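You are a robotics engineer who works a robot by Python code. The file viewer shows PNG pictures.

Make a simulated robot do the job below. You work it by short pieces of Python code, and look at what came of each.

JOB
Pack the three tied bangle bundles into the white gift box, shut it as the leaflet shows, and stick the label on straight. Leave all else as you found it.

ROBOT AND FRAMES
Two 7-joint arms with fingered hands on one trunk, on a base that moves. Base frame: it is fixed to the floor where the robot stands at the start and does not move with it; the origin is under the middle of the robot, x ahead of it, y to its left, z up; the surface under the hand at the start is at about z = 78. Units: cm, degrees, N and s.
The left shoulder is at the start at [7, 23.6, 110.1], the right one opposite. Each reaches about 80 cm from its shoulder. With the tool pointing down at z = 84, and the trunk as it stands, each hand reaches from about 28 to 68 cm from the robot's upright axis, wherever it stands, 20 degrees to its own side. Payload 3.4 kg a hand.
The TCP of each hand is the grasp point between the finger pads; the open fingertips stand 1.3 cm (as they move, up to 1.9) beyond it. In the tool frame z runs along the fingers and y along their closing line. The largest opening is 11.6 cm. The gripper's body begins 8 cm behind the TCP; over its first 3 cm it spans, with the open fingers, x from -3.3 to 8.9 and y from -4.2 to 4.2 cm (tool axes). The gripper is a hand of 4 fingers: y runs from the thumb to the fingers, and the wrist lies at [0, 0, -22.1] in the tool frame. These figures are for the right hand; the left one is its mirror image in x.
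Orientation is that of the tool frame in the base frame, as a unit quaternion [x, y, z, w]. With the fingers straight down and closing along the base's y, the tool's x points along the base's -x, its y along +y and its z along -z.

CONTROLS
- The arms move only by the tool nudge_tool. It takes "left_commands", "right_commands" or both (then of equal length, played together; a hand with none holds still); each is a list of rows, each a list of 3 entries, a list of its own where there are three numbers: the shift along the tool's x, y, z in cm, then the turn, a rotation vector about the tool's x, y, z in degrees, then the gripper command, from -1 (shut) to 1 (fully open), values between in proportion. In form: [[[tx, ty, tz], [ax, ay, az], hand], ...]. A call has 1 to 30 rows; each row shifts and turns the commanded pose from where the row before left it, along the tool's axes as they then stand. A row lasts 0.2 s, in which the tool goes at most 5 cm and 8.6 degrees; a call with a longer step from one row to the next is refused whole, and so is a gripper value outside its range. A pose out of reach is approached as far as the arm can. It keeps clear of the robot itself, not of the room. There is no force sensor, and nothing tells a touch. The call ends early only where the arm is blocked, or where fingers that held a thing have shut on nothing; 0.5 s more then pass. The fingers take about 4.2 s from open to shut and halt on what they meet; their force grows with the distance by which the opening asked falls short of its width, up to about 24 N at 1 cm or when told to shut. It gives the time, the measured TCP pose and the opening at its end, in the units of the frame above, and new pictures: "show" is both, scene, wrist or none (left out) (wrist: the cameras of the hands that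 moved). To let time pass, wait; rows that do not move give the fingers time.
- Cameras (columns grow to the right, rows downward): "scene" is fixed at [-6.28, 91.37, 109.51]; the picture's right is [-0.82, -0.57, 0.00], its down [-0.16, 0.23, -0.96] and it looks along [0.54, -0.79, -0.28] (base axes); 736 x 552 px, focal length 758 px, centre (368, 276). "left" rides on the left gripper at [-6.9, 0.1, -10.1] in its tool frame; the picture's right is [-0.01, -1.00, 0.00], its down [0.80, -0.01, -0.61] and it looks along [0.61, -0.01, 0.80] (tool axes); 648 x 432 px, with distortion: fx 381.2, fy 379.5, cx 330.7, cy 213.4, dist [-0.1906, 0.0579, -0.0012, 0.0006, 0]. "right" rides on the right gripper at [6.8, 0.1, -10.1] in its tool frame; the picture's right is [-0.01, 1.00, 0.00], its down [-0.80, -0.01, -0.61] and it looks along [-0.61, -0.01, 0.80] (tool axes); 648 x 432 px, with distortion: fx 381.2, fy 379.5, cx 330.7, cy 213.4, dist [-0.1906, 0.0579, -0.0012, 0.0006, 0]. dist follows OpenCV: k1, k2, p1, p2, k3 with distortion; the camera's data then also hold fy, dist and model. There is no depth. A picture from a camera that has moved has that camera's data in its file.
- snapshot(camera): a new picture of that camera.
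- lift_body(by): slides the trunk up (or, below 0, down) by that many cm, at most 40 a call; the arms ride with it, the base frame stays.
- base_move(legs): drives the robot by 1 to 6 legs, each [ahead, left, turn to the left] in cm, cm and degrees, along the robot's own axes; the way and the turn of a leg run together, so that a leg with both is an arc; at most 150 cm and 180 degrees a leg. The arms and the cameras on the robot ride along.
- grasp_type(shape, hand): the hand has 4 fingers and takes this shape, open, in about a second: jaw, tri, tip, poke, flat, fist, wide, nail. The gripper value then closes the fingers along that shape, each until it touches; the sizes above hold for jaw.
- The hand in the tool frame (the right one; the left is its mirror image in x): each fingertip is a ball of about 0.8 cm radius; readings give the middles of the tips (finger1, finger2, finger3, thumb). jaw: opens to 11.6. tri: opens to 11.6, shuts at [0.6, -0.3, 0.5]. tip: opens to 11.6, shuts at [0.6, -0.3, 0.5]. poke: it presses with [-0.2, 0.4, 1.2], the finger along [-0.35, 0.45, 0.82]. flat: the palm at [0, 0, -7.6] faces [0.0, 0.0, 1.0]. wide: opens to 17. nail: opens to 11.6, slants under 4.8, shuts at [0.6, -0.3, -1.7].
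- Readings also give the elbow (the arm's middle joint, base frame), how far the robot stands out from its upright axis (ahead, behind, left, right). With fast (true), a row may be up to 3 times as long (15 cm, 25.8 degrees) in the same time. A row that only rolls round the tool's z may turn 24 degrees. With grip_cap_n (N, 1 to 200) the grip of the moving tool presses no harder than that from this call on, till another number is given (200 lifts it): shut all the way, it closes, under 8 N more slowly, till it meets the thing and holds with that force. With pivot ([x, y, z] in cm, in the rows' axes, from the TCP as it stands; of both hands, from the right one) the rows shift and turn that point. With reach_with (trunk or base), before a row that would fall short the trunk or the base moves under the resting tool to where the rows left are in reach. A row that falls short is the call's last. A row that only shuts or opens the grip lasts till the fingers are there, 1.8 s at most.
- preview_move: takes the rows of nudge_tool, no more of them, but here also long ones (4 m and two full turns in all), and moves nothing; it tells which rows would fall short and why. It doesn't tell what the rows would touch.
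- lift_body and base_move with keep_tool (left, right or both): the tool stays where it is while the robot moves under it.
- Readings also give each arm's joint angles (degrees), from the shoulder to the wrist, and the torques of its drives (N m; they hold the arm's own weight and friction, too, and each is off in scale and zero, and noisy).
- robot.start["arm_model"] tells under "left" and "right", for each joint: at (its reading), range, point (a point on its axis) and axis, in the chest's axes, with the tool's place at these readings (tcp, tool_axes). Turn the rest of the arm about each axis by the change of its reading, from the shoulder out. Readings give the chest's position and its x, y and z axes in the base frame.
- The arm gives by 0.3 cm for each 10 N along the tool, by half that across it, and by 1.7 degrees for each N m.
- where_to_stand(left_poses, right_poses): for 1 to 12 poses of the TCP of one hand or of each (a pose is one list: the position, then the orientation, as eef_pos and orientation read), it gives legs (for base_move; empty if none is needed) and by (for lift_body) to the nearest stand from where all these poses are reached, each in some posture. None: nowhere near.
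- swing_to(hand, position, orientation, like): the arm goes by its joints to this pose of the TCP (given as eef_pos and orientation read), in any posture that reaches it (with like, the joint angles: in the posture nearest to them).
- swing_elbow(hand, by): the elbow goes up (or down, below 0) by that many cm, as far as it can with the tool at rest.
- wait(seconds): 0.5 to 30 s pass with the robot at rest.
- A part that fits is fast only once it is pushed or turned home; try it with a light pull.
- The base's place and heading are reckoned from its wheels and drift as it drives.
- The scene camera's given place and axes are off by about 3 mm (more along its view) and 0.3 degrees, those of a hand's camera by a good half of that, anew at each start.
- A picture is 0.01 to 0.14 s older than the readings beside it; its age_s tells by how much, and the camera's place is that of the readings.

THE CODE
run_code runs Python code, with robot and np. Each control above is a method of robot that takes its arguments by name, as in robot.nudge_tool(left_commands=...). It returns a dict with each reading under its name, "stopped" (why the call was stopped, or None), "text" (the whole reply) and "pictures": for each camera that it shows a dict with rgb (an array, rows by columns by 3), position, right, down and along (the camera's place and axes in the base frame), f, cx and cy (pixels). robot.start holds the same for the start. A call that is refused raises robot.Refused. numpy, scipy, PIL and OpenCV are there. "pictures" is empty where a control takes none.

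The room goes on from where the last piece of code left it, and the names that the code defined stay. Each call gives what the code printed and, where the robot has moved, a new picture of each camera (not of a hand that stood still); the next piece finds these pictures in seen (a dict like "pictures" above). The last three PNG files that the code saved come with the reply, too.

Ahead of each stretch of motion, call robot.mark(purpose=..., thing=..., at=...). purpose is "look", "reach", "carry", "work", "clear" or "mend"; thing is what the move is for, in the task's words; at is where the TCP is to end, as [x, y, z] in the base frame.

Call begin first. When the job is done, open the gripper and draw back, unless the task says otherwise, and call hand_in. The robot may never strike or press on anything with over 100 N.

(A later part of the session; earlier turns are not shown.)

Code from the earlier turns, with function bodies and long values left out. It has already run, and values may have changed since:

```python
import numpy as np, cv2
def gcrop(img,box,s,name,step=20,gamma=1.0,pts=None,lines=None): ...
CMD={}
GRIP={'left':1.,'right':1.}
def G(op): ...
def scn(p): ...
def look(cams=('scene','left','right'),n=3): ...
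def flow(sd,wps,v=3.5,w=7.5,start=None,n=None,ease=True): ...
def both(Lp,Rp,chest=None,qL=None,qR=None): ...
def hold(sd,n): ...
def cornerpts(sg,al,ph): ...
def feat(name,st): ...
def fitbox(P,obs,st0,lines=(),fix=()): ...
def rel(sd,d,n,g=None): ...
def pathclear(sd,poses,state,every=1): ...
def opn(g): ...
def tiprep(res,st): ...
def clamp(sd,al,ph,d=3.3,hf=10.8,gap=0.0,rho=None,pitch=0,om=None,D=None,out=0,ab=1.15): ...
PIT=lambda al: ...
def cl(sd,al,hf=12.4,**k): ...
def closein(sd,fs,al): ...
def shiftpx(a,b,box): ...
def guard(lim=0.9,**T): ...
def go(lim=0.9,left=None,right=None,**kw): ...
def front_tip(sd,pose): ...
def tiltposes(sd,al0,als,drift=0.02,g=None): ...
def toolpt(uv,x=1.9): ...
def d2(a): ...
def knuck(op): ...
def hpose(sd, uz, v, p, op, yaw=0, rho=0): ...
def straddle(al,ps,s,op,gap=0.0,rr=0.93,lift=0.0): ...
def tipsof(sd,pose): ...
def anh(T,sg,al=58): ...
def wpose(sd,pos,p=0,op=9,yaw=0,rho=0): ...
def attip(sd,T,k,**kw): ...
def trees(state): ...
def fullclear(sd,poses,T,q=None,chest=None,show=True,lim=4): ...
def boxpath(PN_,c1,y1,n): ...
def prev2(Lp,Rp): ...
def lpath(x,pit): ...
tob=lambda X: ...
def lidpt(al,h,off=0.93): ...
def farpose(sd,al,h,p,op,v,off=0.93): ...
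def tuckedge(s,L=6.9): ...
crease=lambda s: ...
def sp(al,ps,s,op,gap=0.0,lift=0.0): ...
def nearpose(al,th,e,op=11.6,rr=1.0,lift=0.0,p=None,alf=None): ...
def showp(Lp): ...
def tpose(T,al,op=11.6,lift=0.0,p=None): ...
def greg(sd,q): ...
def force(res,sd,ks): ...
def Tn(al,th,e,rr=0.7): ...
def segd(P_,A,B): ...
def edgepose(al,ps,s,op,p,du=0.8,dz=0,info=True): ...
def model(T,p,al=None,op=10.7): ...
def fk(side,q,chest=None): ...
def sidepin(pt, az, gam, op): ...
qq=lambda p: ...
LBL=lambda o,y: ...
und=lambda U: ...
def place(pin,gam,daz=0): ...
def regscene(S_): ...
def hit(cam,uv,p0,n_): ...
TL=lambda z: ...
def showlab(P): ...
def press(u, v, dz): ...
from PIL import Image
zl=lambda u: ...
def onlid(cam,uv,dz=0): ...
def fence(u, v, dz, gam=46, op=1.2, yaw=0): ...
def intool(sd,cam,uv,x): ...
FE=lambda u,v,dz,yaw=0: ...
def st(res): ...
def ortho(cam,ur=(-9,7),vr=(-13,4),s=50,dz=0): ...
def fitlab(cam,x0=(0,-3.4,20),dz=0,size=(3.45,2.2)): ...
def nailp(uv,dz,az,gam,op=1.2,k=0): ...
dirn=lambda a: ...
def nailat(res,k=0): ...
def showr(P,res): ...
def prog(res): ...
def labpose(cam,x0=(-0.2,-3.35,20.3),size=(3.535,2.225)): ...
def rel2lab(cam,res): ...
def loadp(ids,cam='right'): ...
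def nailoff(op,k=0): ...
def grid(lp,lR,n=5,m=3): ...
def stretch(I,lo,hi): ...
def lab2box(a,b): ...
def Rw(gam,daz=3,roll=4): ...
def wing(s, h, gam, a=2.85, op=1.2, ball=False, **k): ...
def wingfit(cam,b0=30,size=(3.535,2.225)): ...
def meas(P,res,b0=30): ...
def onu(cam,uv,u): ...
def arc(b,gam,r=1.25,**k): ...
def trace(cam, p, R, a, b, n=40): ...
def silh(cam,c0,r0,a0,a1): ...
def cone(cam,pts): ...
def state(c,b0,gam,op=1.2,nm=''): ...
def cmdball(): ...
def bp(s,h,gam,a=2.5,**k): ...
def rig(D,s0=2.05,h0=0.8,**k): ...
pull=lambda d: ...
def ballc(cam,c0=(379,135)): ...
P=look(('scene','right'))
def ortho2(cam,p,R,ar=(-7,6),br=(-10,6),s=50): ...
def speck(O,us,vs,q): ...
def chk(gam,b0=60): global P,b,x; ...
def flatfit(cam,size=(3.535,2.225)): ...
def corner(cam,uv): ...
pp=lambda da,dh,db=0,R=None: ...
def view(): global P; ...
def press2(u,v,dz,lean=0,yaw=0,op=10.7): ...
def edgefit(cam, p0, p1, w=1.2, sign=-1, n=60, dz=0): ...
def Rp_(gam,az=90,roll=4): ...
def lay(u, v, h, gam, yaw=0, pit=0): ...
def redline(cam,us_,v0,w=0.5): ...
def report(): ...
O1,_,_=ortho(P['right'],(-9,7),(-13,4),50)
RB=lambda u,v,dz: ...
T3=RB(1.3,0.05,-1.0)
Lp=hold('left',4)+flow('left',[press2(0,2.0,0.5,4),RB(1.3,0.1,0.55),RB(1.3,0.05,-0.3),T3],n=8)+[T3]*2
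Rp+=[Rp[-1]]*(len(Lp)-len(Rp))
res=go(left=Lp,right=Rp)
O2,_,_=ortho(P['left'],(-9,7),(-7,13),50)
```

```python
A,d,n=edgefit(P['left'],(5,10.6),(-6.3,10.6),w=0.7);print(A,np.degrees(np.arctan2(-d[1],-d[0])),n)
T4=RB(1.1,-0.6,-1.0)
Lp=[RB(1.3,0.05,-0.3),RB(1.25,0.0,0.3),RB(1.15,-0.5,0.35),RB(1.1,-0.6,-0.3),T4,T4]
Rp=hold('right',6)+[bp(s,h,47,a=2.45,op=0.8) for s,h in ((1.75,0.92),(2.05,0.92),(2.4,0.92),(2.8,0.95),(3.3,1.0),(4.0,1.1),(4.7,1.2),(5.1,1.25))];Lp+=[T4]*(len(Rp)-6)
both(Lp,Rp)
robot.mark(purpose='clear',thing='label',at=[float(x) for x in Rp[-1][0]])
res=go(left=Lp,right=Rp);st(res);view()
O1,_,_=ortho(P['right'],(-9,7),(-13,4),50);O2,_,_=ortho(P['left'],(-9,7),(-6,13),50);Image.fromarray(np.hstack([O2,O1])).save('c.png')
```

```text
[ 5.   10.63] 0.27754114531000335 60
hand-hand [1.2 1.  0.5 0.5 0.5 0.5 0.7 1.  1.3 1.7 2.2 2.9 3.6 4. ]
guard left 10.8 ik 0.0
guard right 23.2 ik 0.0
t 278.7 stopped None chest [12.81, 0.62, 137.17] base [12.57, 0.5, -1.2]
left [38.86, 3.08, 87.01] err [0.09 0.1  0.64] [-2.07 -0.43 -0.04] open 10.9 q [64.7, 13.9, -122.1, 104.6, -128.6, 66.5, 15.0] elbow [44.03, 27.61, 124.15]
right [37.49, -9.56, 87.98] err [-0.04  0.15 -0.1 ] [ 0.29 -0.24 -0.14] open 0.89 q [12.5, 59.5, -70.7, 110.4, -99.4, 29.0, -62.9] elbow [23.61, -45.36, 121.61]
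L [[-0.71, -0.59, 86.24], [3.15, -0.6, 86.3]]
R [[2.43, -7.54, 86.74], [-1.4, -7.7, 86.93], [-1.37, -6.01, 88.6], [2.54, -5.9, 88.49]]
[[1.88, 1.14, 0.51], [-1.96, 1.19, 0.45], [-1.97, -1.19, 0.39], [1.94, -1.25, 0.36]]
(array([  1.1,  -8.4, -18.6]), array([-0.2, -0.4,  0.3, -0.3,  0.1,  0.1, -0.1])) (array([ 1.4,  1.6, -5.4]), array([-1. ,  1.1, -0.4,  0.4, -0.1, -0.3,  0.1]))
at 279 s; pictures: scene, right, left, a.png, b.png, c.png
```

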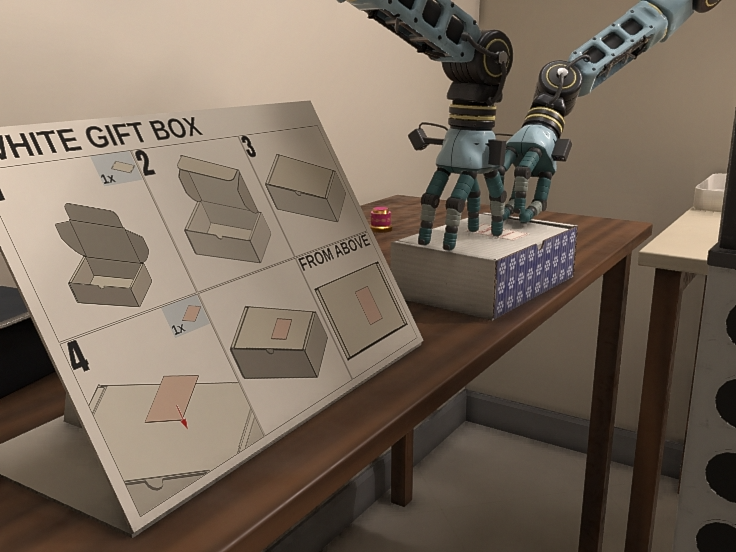

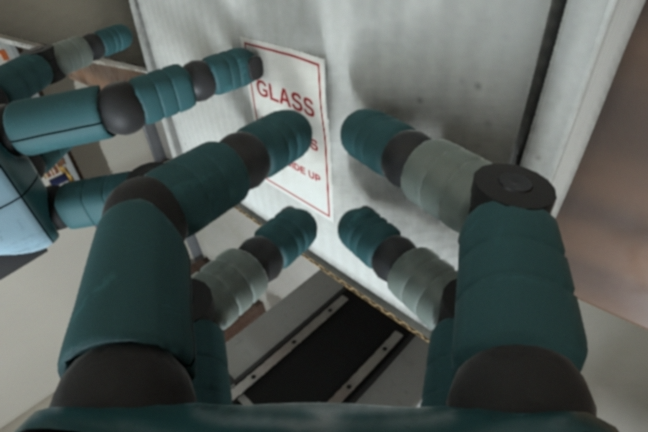

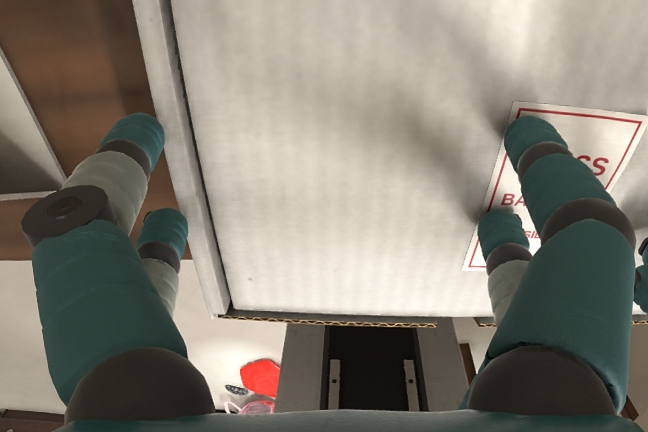

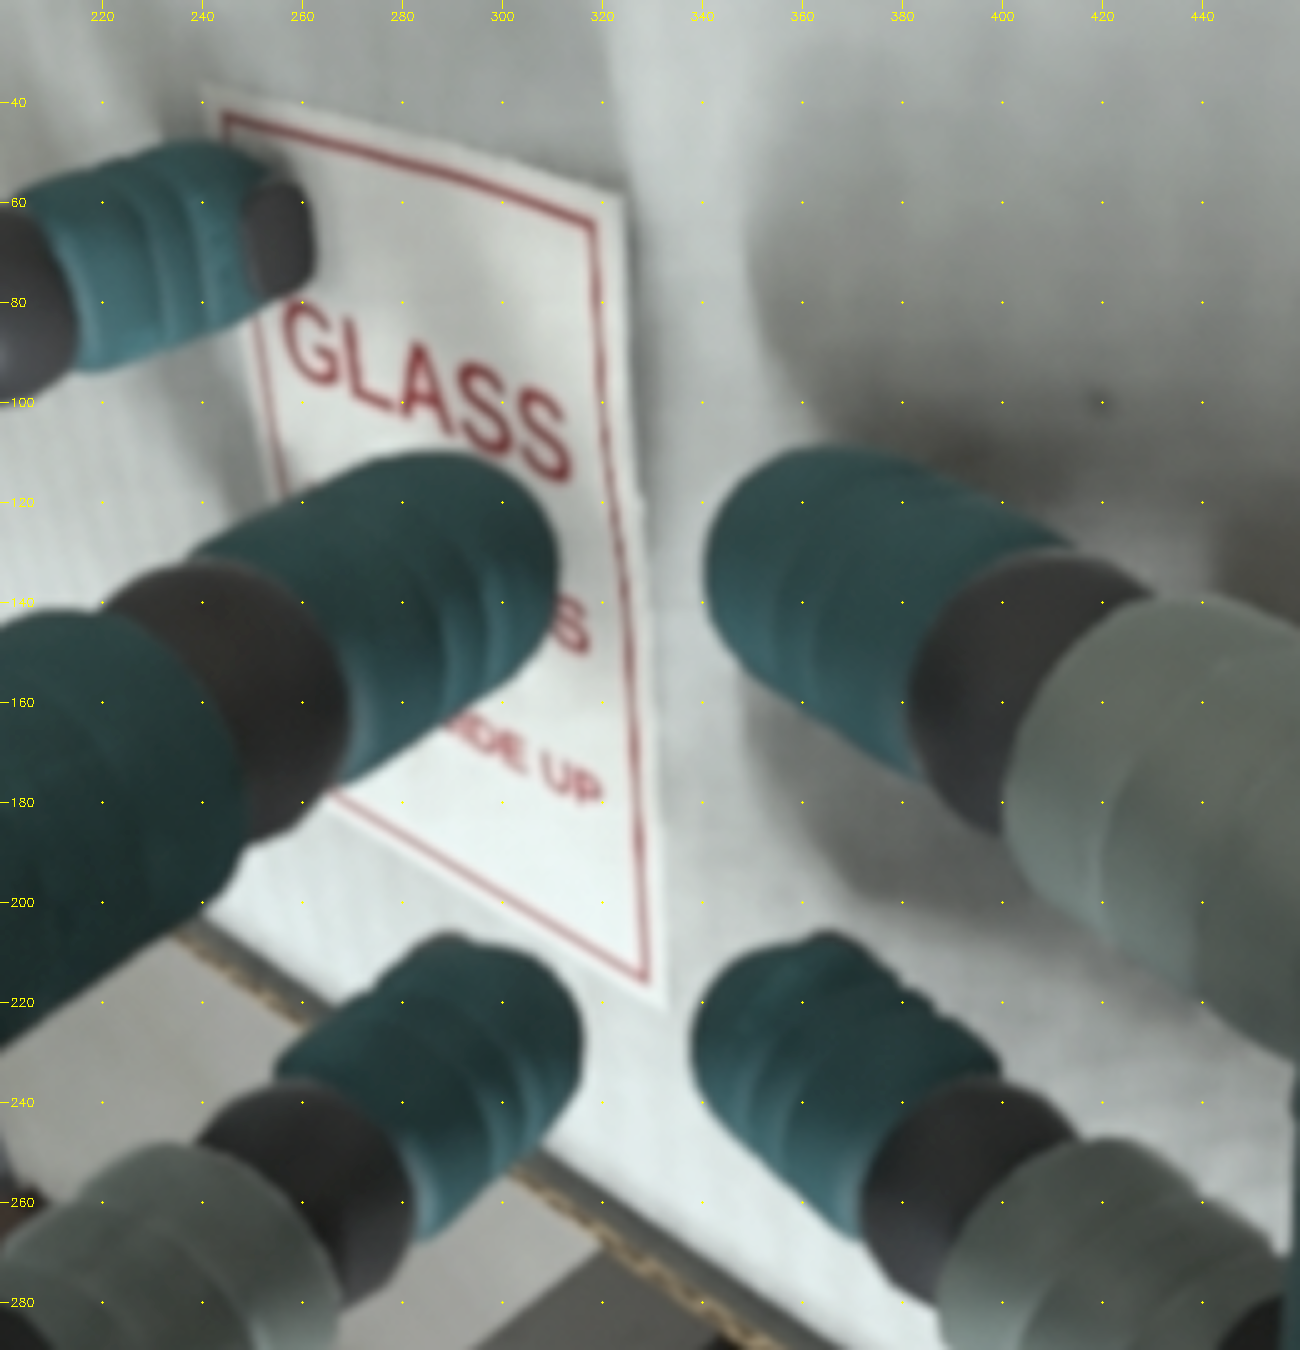

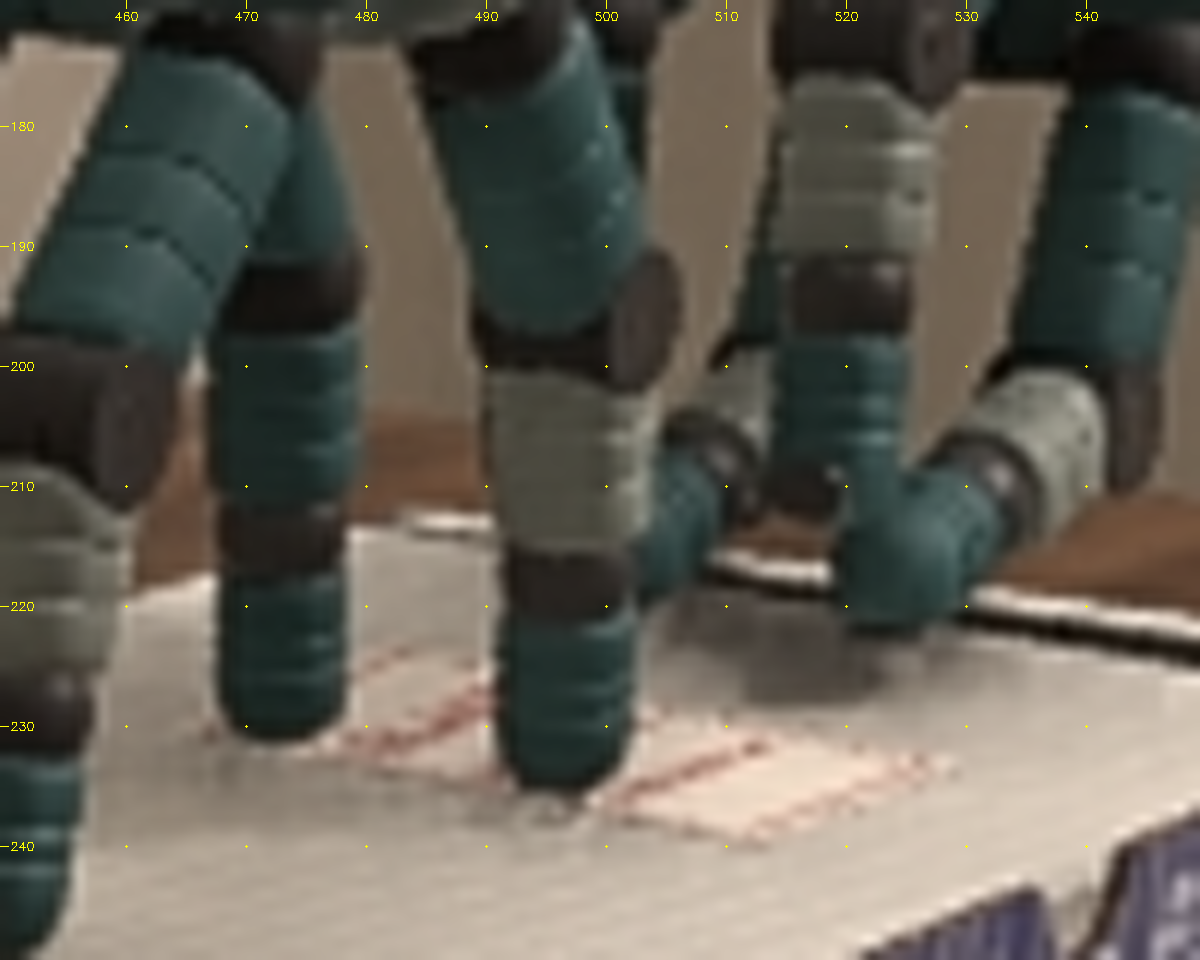

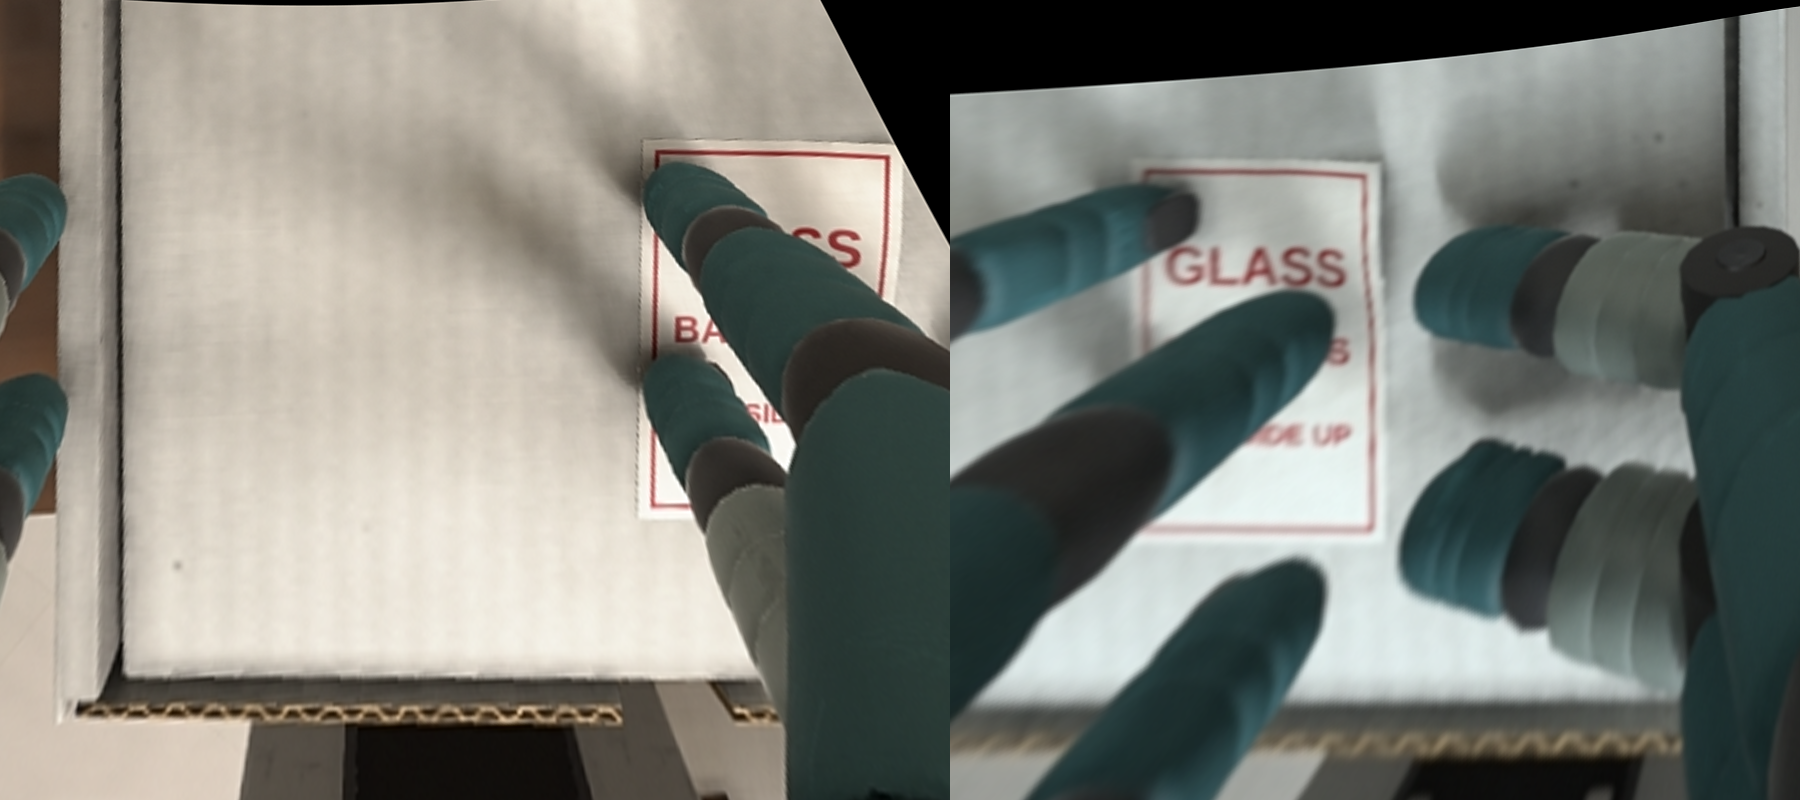

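```python
import inspect
print(CMD, GRIP)
view()
```

```text
{'left': (array([38.77,  2.98, 86.37]), array([[-1.  ,  0.06,  0.03],
       [ 0.06,  1.  ,  0.08],
       [-0.02,  0.08, -1.  ]])), 'right': (array([37.53, -9.71, 88.08]), array([[ 1.  , -0.06, -0.01],
       [-0.04, -0.73,  0.68],
       [-0.05, -0.68, -0.73]]))} {'left': 0.8448275862068966, 'right': -0.8620689655172413}
at 279 s; pictures: a.png, b.png
```

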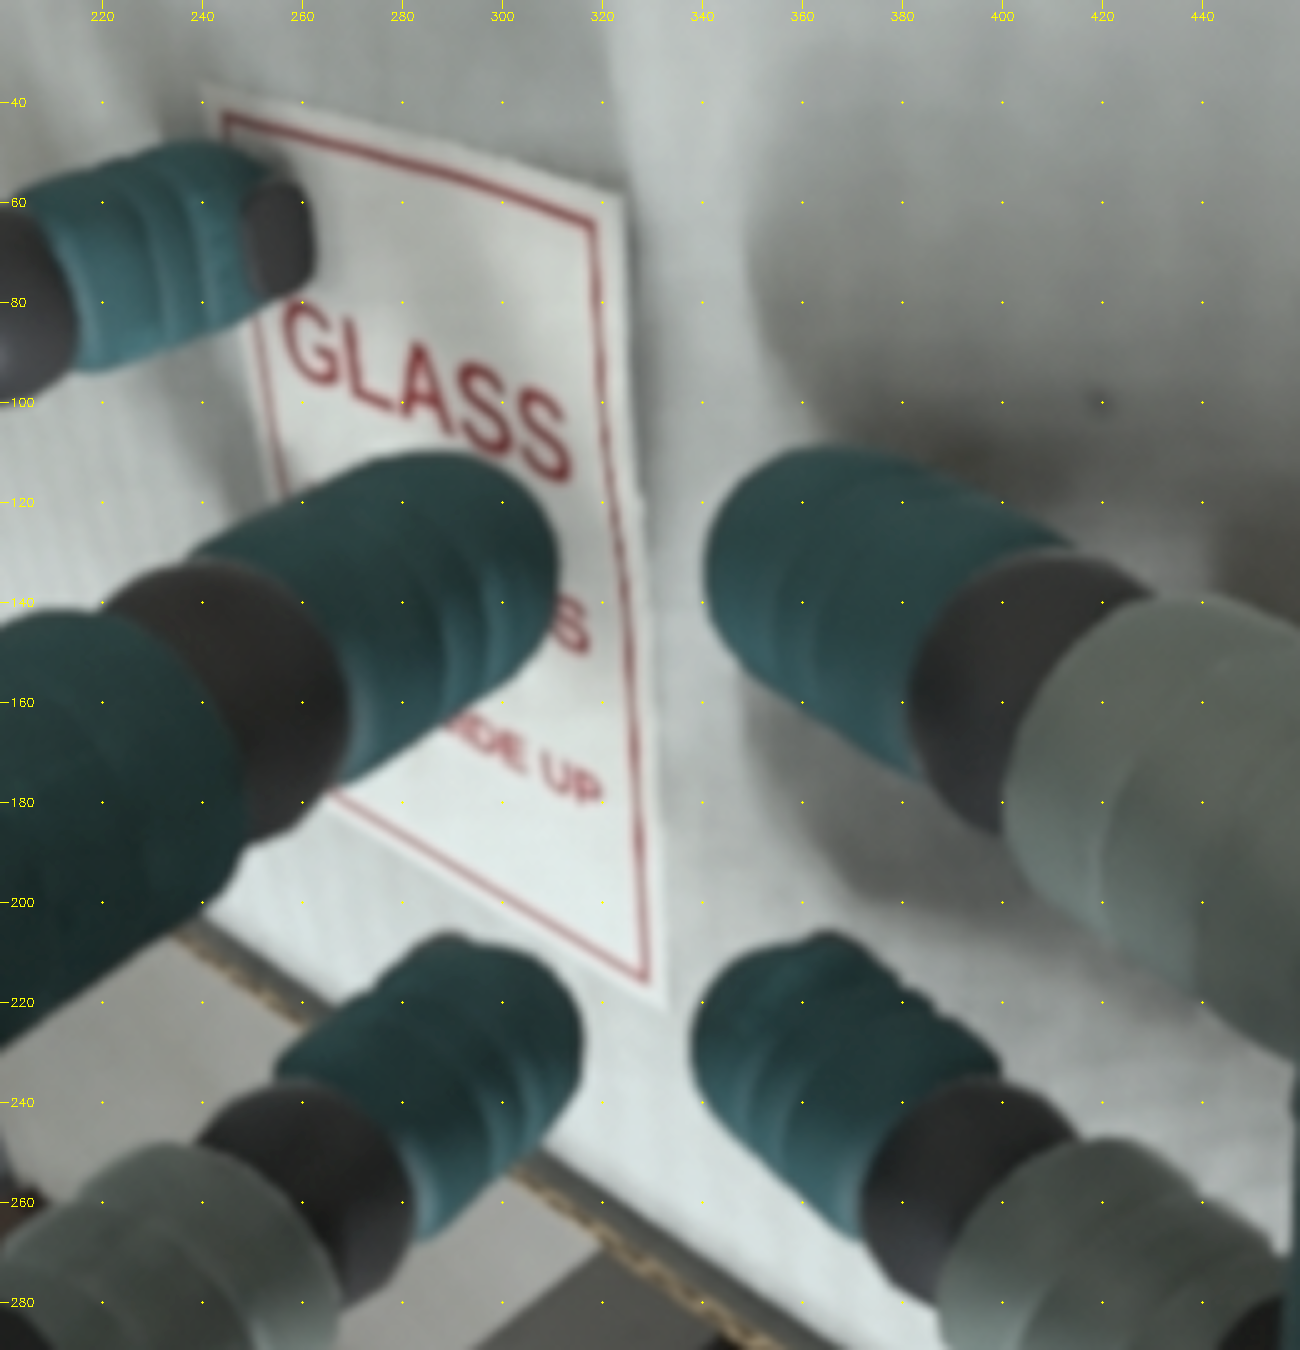

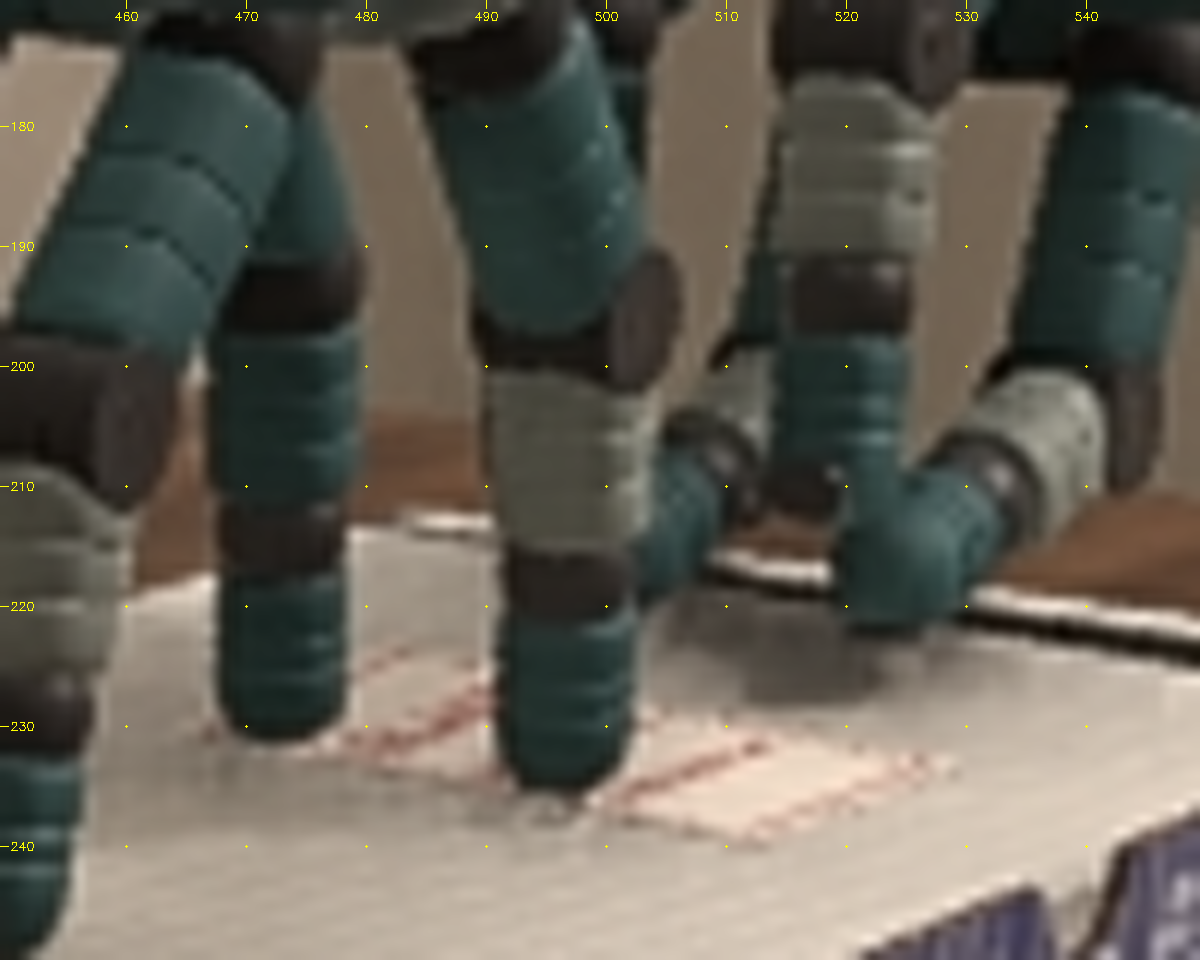

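```python
from PIL import Image
Image.fromarray(P['scene']['rgb']).resize((1472,1104),Image.LANCZOS).save('a.png')
Image.fromarray(P['left']['rgb']).resize((1296,864),Image.LANCZOS).save('b.png')
Image.fromarray(P['right']['rgb']).resize((1296,864),Image.LANCZOS).save('c.png')
for u,v in ((1.1,-0.6),(-1.0,-0.7),(-1,-2.35),(1.2,-4.0)):
    q=RB(u,v,0);print(tob(tipsof('left',q)).round(2).tolist())
```

```text
[[-0.82, 11.66, 87.32], [2.98, 11.66, 87.4], [3.0, -0.6, 86.43], [-0.8, -0.6, 86.35]]
[[-2.92, 11.56, 87.27], [0.88, 11.56, 87.35], [0.9, -0.7, 86.39], [-2.9, -0.7, 86.31]]
[[-2.92, 9.91, 87.27], [0.88, 9.91, 87.35], [0.9, -2.35, 86.39], [-2.9, -2.35, 86.31]]
[[-0.72, 8.26, 87.32], [3.08, 8.26, 87.4], [3.1, -4.0, 86.43], [-0.7, -4.0, 86.36]]
at 279 s; pictures: a.png, b.png, c.png
```

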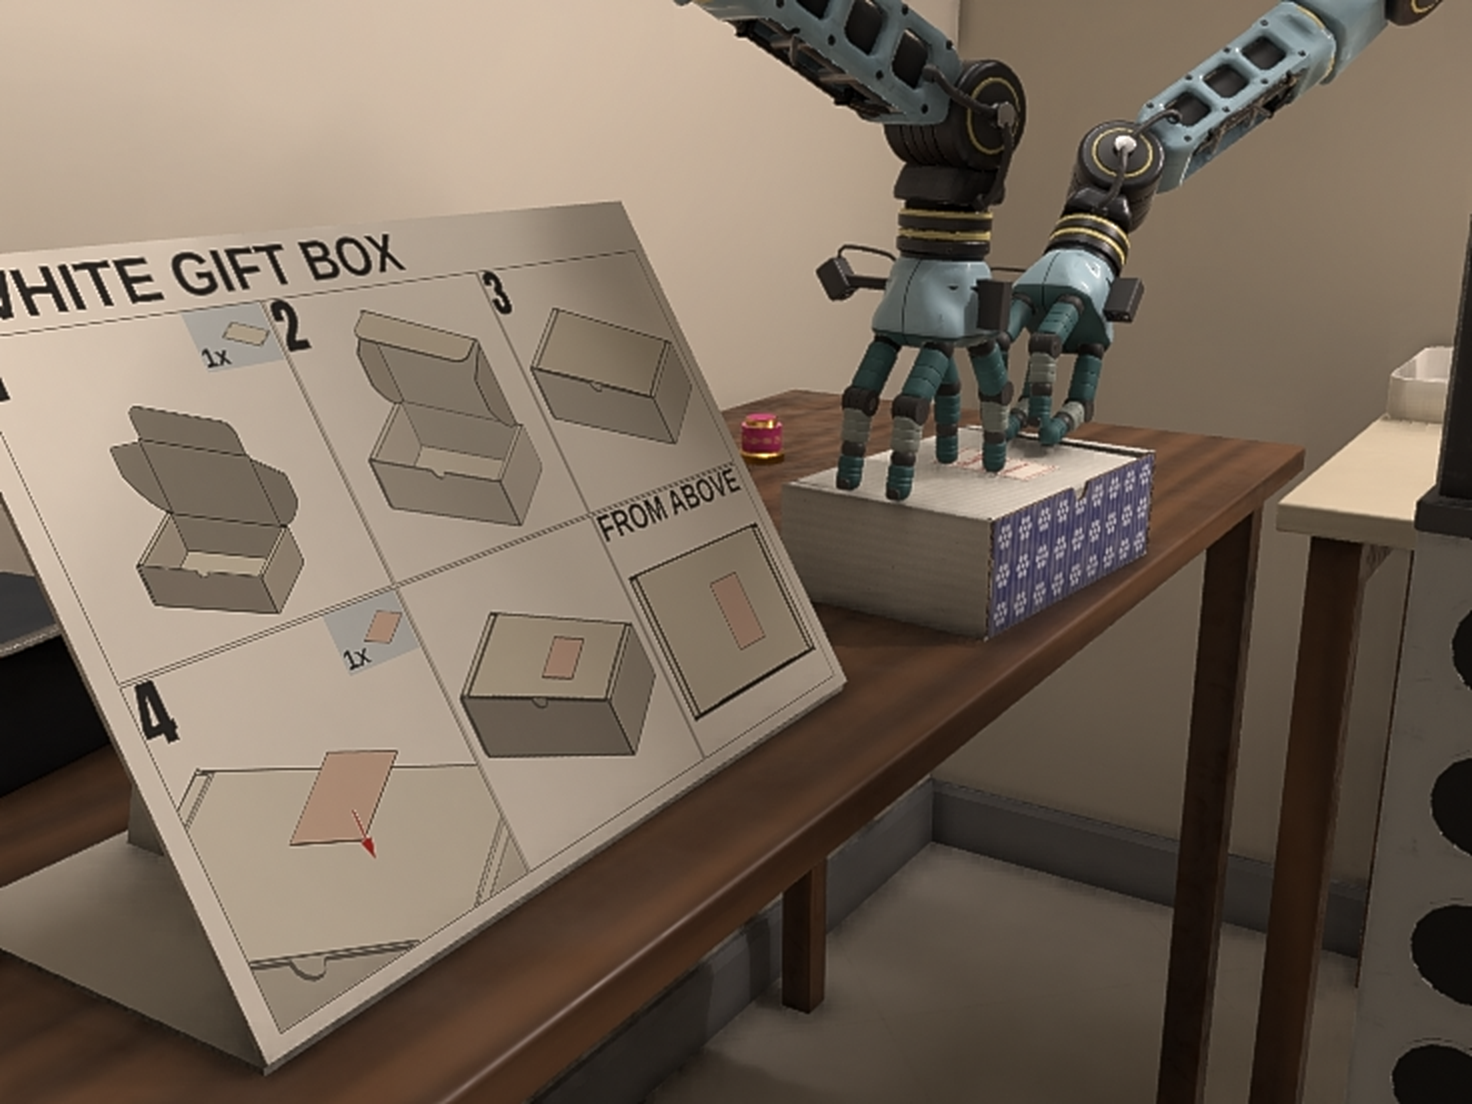

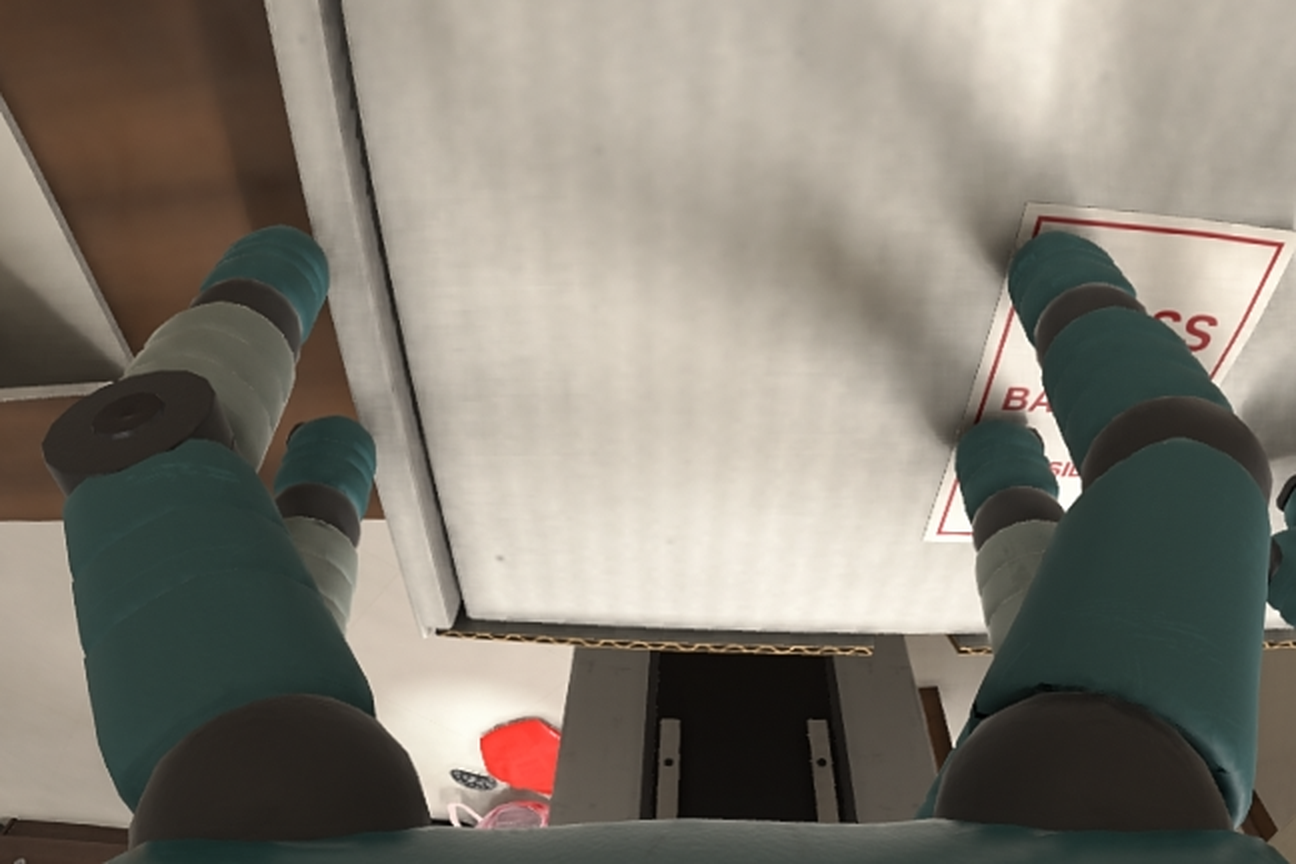

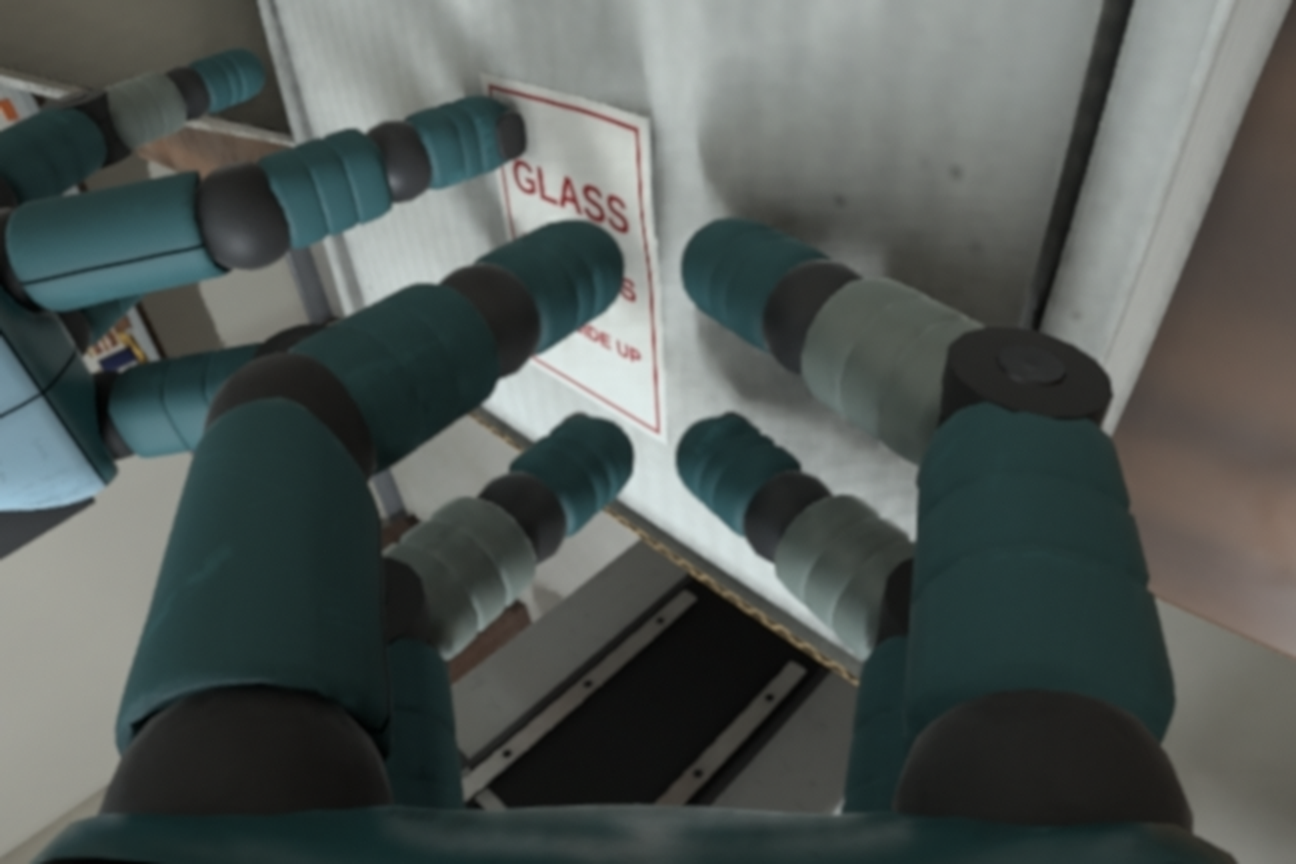

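```python
O,us,vs=ortho(P['right'],(-2,10),(-16,-6),80,dz=0.12)
im=Image.fromarray(O);from PIL import ImageDraw
d=ImageDraw.Draw(im)
for v in np.arange(-15,-6,1.0):
    x=(vs[0]-v)*80;d.line([(x,0),(x,12)],fill=(255,255,0));d.text((x+2,12),str(v),fill=(255,255,0))
    for u in range(-1,10): d.ellipse([x-1,(us[0]-u)*80-1,x+1,(us[0]-u)*80+1],fill=(255,255,0))
for u in range(-1,10): d.text((2,(us[0]-u)*80),str(u),fill=(255,255,0))
im.save('a.png')
for gam in (47,55):
    H=fence(0.5,-12.3,-0.3,gam,0.8);print(tob(tipsof('right',H)).round(2).tolist())
    Rp=flow('right',[fence(0.5,-11.5,0.9,gam,0.8),H],v=2)
    Lp=hold('left',len(Rp))+flow('left',[RB(-1.2,-0.7,-0.8),RB(-1.2,-2.35,-0.8),RB(1.3,-2.35,-0.8),RB(1.3,-4,-0.8),RB(-1.2,-4,-0.8)],v=1.5)
    both(Lp,Rp);prev2(Lp,Rp)
```

```text
[[2.4, -12.3, 86.12], [-1.4, -12.3, 86.04], [-1.43, -10.54, 87.68], [2.37, -10.54, 87.76]]
hand-hand [4.8 6.2 7.5 8.3 8.5 8.5 8.5 7.7 6.8 6.8 5.7 5.1 5.1 5.3]
every row is in reach
[[2.4, -12.3, 86.12], [-1.4, -12.3, 86.04], [-1.43, -10.33, 87.42], [2.37, -10.33, 87.5]]
hand-hand [4.8 6.1 7.3 8.  8.2 8.2 8.2 7.4 6.5 6.5 5.4 4.8 4.8 5. ]
every row is in reach
at 279 s; pictures: scene, a.png
```

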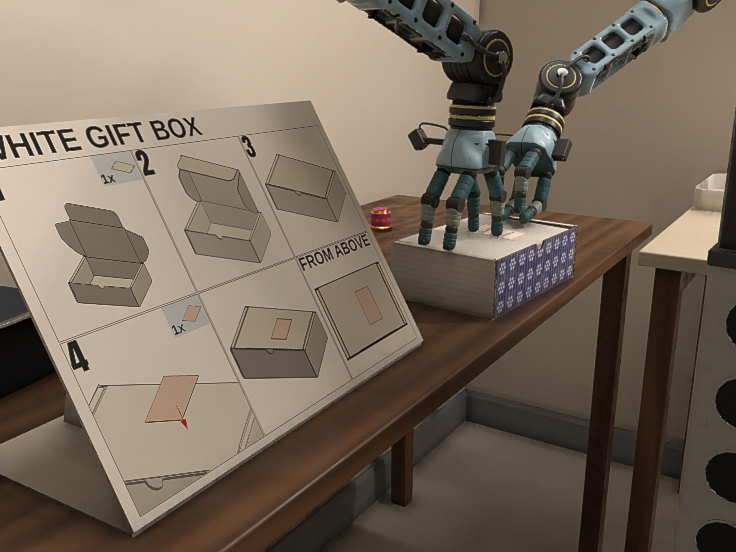

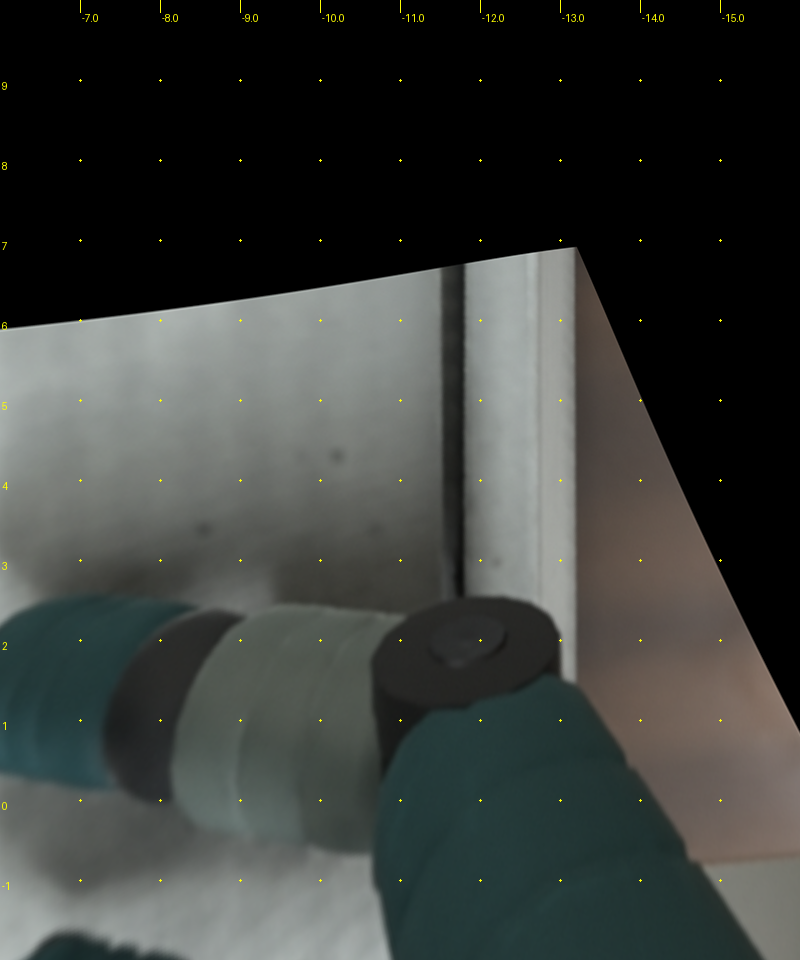

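```python
H=fence(0.5,-12.45,-0.45,47,0.8)
robot.mark(purpose='reach',thing='gift box (steady it)',at=H[0].tolist())
Rp=flow('right',[fence(0.5,-10.2,0.9,47,0.8),fence(0.5,-12.3,0.7,47,0.8),H],v=1.6)
res=go(right=Rp);st(res)
```

```text
guard right 24.4 ik 0.0
t 280.4 stopped None chest [12.79, 0.53, 137.18] base [12.57, 0.5, -1.2]
left [38.87, 2.89, 87.07] err [ 0.1  -0.09  0.7 ] [-1.94 -0.08 -0.25] open 10.63 q [64.6, 13.8, -121.9, 104.3, -128.1, 66.4, 14.5] elbow [44.18, 27.84, 124.16]
right [37.08, -14.34, 87.27] err [0.01 0.02 0.16] [-0.   -0.14  0.13] open 0.83 q [8.1, 66.2, -69.1, 109.6, -86.8, 22.9, -79.7] elbow [21.75, -47.04, 124.03]
L [[-0.71, -0.6, 86.28], [3.04, -0.68, 86.37]]
R [[2.43, -12.25, 86.6], [-1.43, -12.28, 86.66], [-1.5, -10.77, 87.75], [2.41, -10.73, 87.9]]
[[1.93, 0.75, 0.28], [-1.93, 0.66, 0.16], [-1.97, -1.19, 0.39], [1.94, -1.25, 0.36]]
(array([  0.2,  -4.7, -17.8]), array([-0.2, -0.2,  0.2, -0.2,  0. ,  0. , -0.1])) (array([  2.2,   4.6, -14.2]), array([-1. ,  0.9, -0.5,  0.3,  0.1, -0.3,  0.1]))
at 280 s; pictures: scene, right
```

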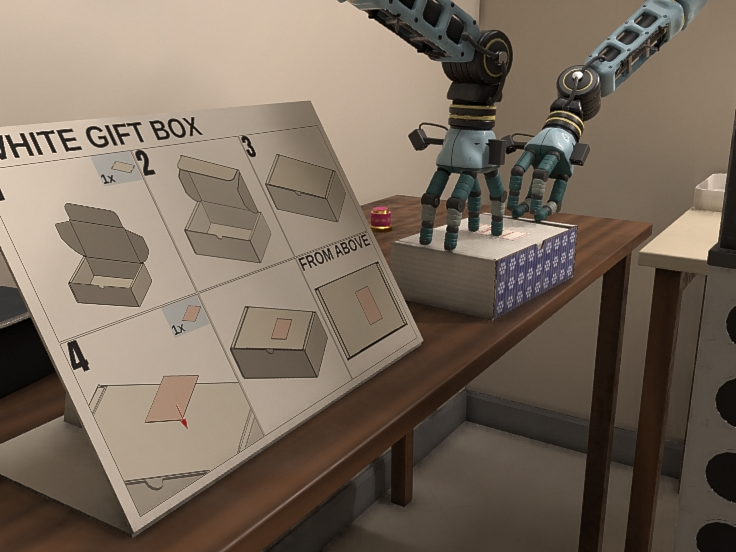

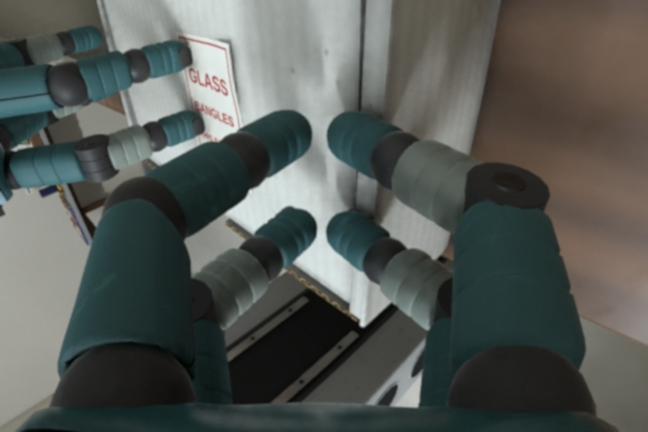

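```python
E=RB(1.35,-2.4,-0.9)
robot.mark(purpose='work',thing='label (rub it down)',at=E[0].tolist())
Lp=flow('left',[RB(-1.3,-0.75,-0.9),RB(-1.3,-2.45,-0.9),E],v=0.6)
res=go(left=Lp);st(res)
P=look();print(fitlab(P['left'],(0.15,-2.35,0)))
```

```text
guard left 11.4 ik 0.0
t 283.7 stopped None chest [12.58, 0.65, 137.18] base [12.57, 0.49, -1.2]
left [38.66, 1.03, 87.02] err [-0.24 -0.14  0.54] [-1.47  0.16 -0.81] open 10.68 q [63.4, 10.1, -120.6, 100.9, -126.6, 67.8, 13.4] elbow [44.15, 26.19, 123.83]
right [37.07, -14.25, 87.67] err [0.   0.11 0.56] [ 0.25 -0.32 -0.06] open 0.82 q [8.3, 66.6, -69.0, 110.2, -87.0, 22.9, -79.1] elbow [21.64, -47.14, 124.14]
L [[-0.94, -2.72, 86.28], [2.72, -2.86, 86.23]]
R [[2.43, -12.4, 86.6], [-1.32, -12.31, 86.57], [-1.51, -10.67, 88.15], [2.4, -10.65, 88.32]]
[[1.93, 1.2, 0.41], [-1.82, 1.09, 0.42], [-1.97, -1.19, 0.39], [1.94, -1.25, 0.36]]
(array([  6.3,  -1. , -10.2]), array([-0.6,  0.8,  0.3, -0.1,  0. , -0. , -0.1])) (array([ -0.1,   0.2, -22.3]), array([-0.1,  1. , -1. , -0.1,  0.4, -0.4,  0.2]))
[ 0.36 -2.39 -1.01  3.52  2.25]
at 284 s; pictures: scene, right, left
```

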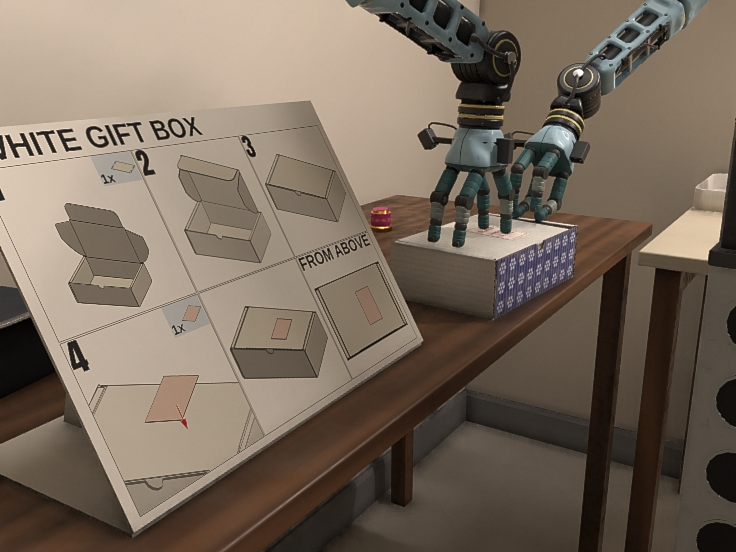

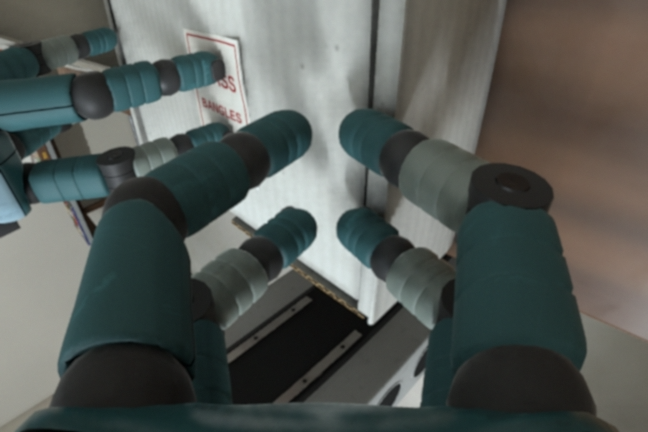

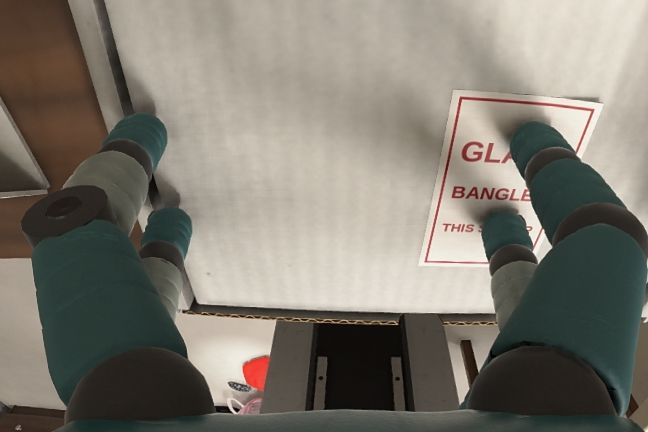

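```python
E=RB(-1.35,-3.75,-1.0)
robot.mark(purpose='work',thing='label (rub it down)',at=E[0].tolist())
Lp=flow('left',[RB(1.45,-3.95,-1.0),E],v=0.55)
res=go(left=Lp);st(res)
P=look();print(fitlab(P['left'],(0.15,-2.35,0)))
gcrop(P['right']['rgb'],(150,10,290,150),8,'a.png',step=20,gamma=0.9);gcrop(P['left']['rgb'],(360,40,600,280),5,'b.png',step=20)
```

```text
guard left 12.2 ik 0.0
t 286.3 stopped None chest [12.84, 0.65, 137.22] base [12.57, 0.49, -1.2]
left [36.46, -0.16, 86.73] err [ 0.34 -0.15  0.41] [-1.61 -0.35  0.55] open 10.66 q [61.2, 7.6, -120.9, 101.7, -129.1, 69.7, 18.7] elbow [43.29, 24.73, 122.77]
right [37.09, -14.22, 87.72] err [0.02 0.14 0.61] [ 0.26 -0.06 -0.08] open 0.82 q [8.3, 66.7, -69.1, 110.4, -87.0, 23.0, -78.9] elbow [22.04, -47.28, 124.05]
L [[-2.88, -4.18, 85.9], [1.02, -4.16, 86.16]]
R [[2.44, -12.37, 86.64], [-1.37, -12.33, 86.49], [-1.49, -10.64, 88.21], [2.42, -10.62, 88.36]]
[[1.93, 1.2, 0.41], [-1.89, 1.22, 0.48], [-1.97, -1.19, 0.39], [1.94, -1.25, 0.36]]
(array([ -5. ,   0.3, -13.6]), array([ 0.4, -0.4, -0. , -0.2,  0. ,  0. , -0.2])) (array([  2.1,  -0.6, -23.9]), array([-0.6,  1.1, -0.8, -0. ,  0.3, -0.4,  0.2]))
[ 0.31 -2.4  -0.69  3.52  2.22]
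at 286 s; pictures: scene, left, a.png, b.png
```

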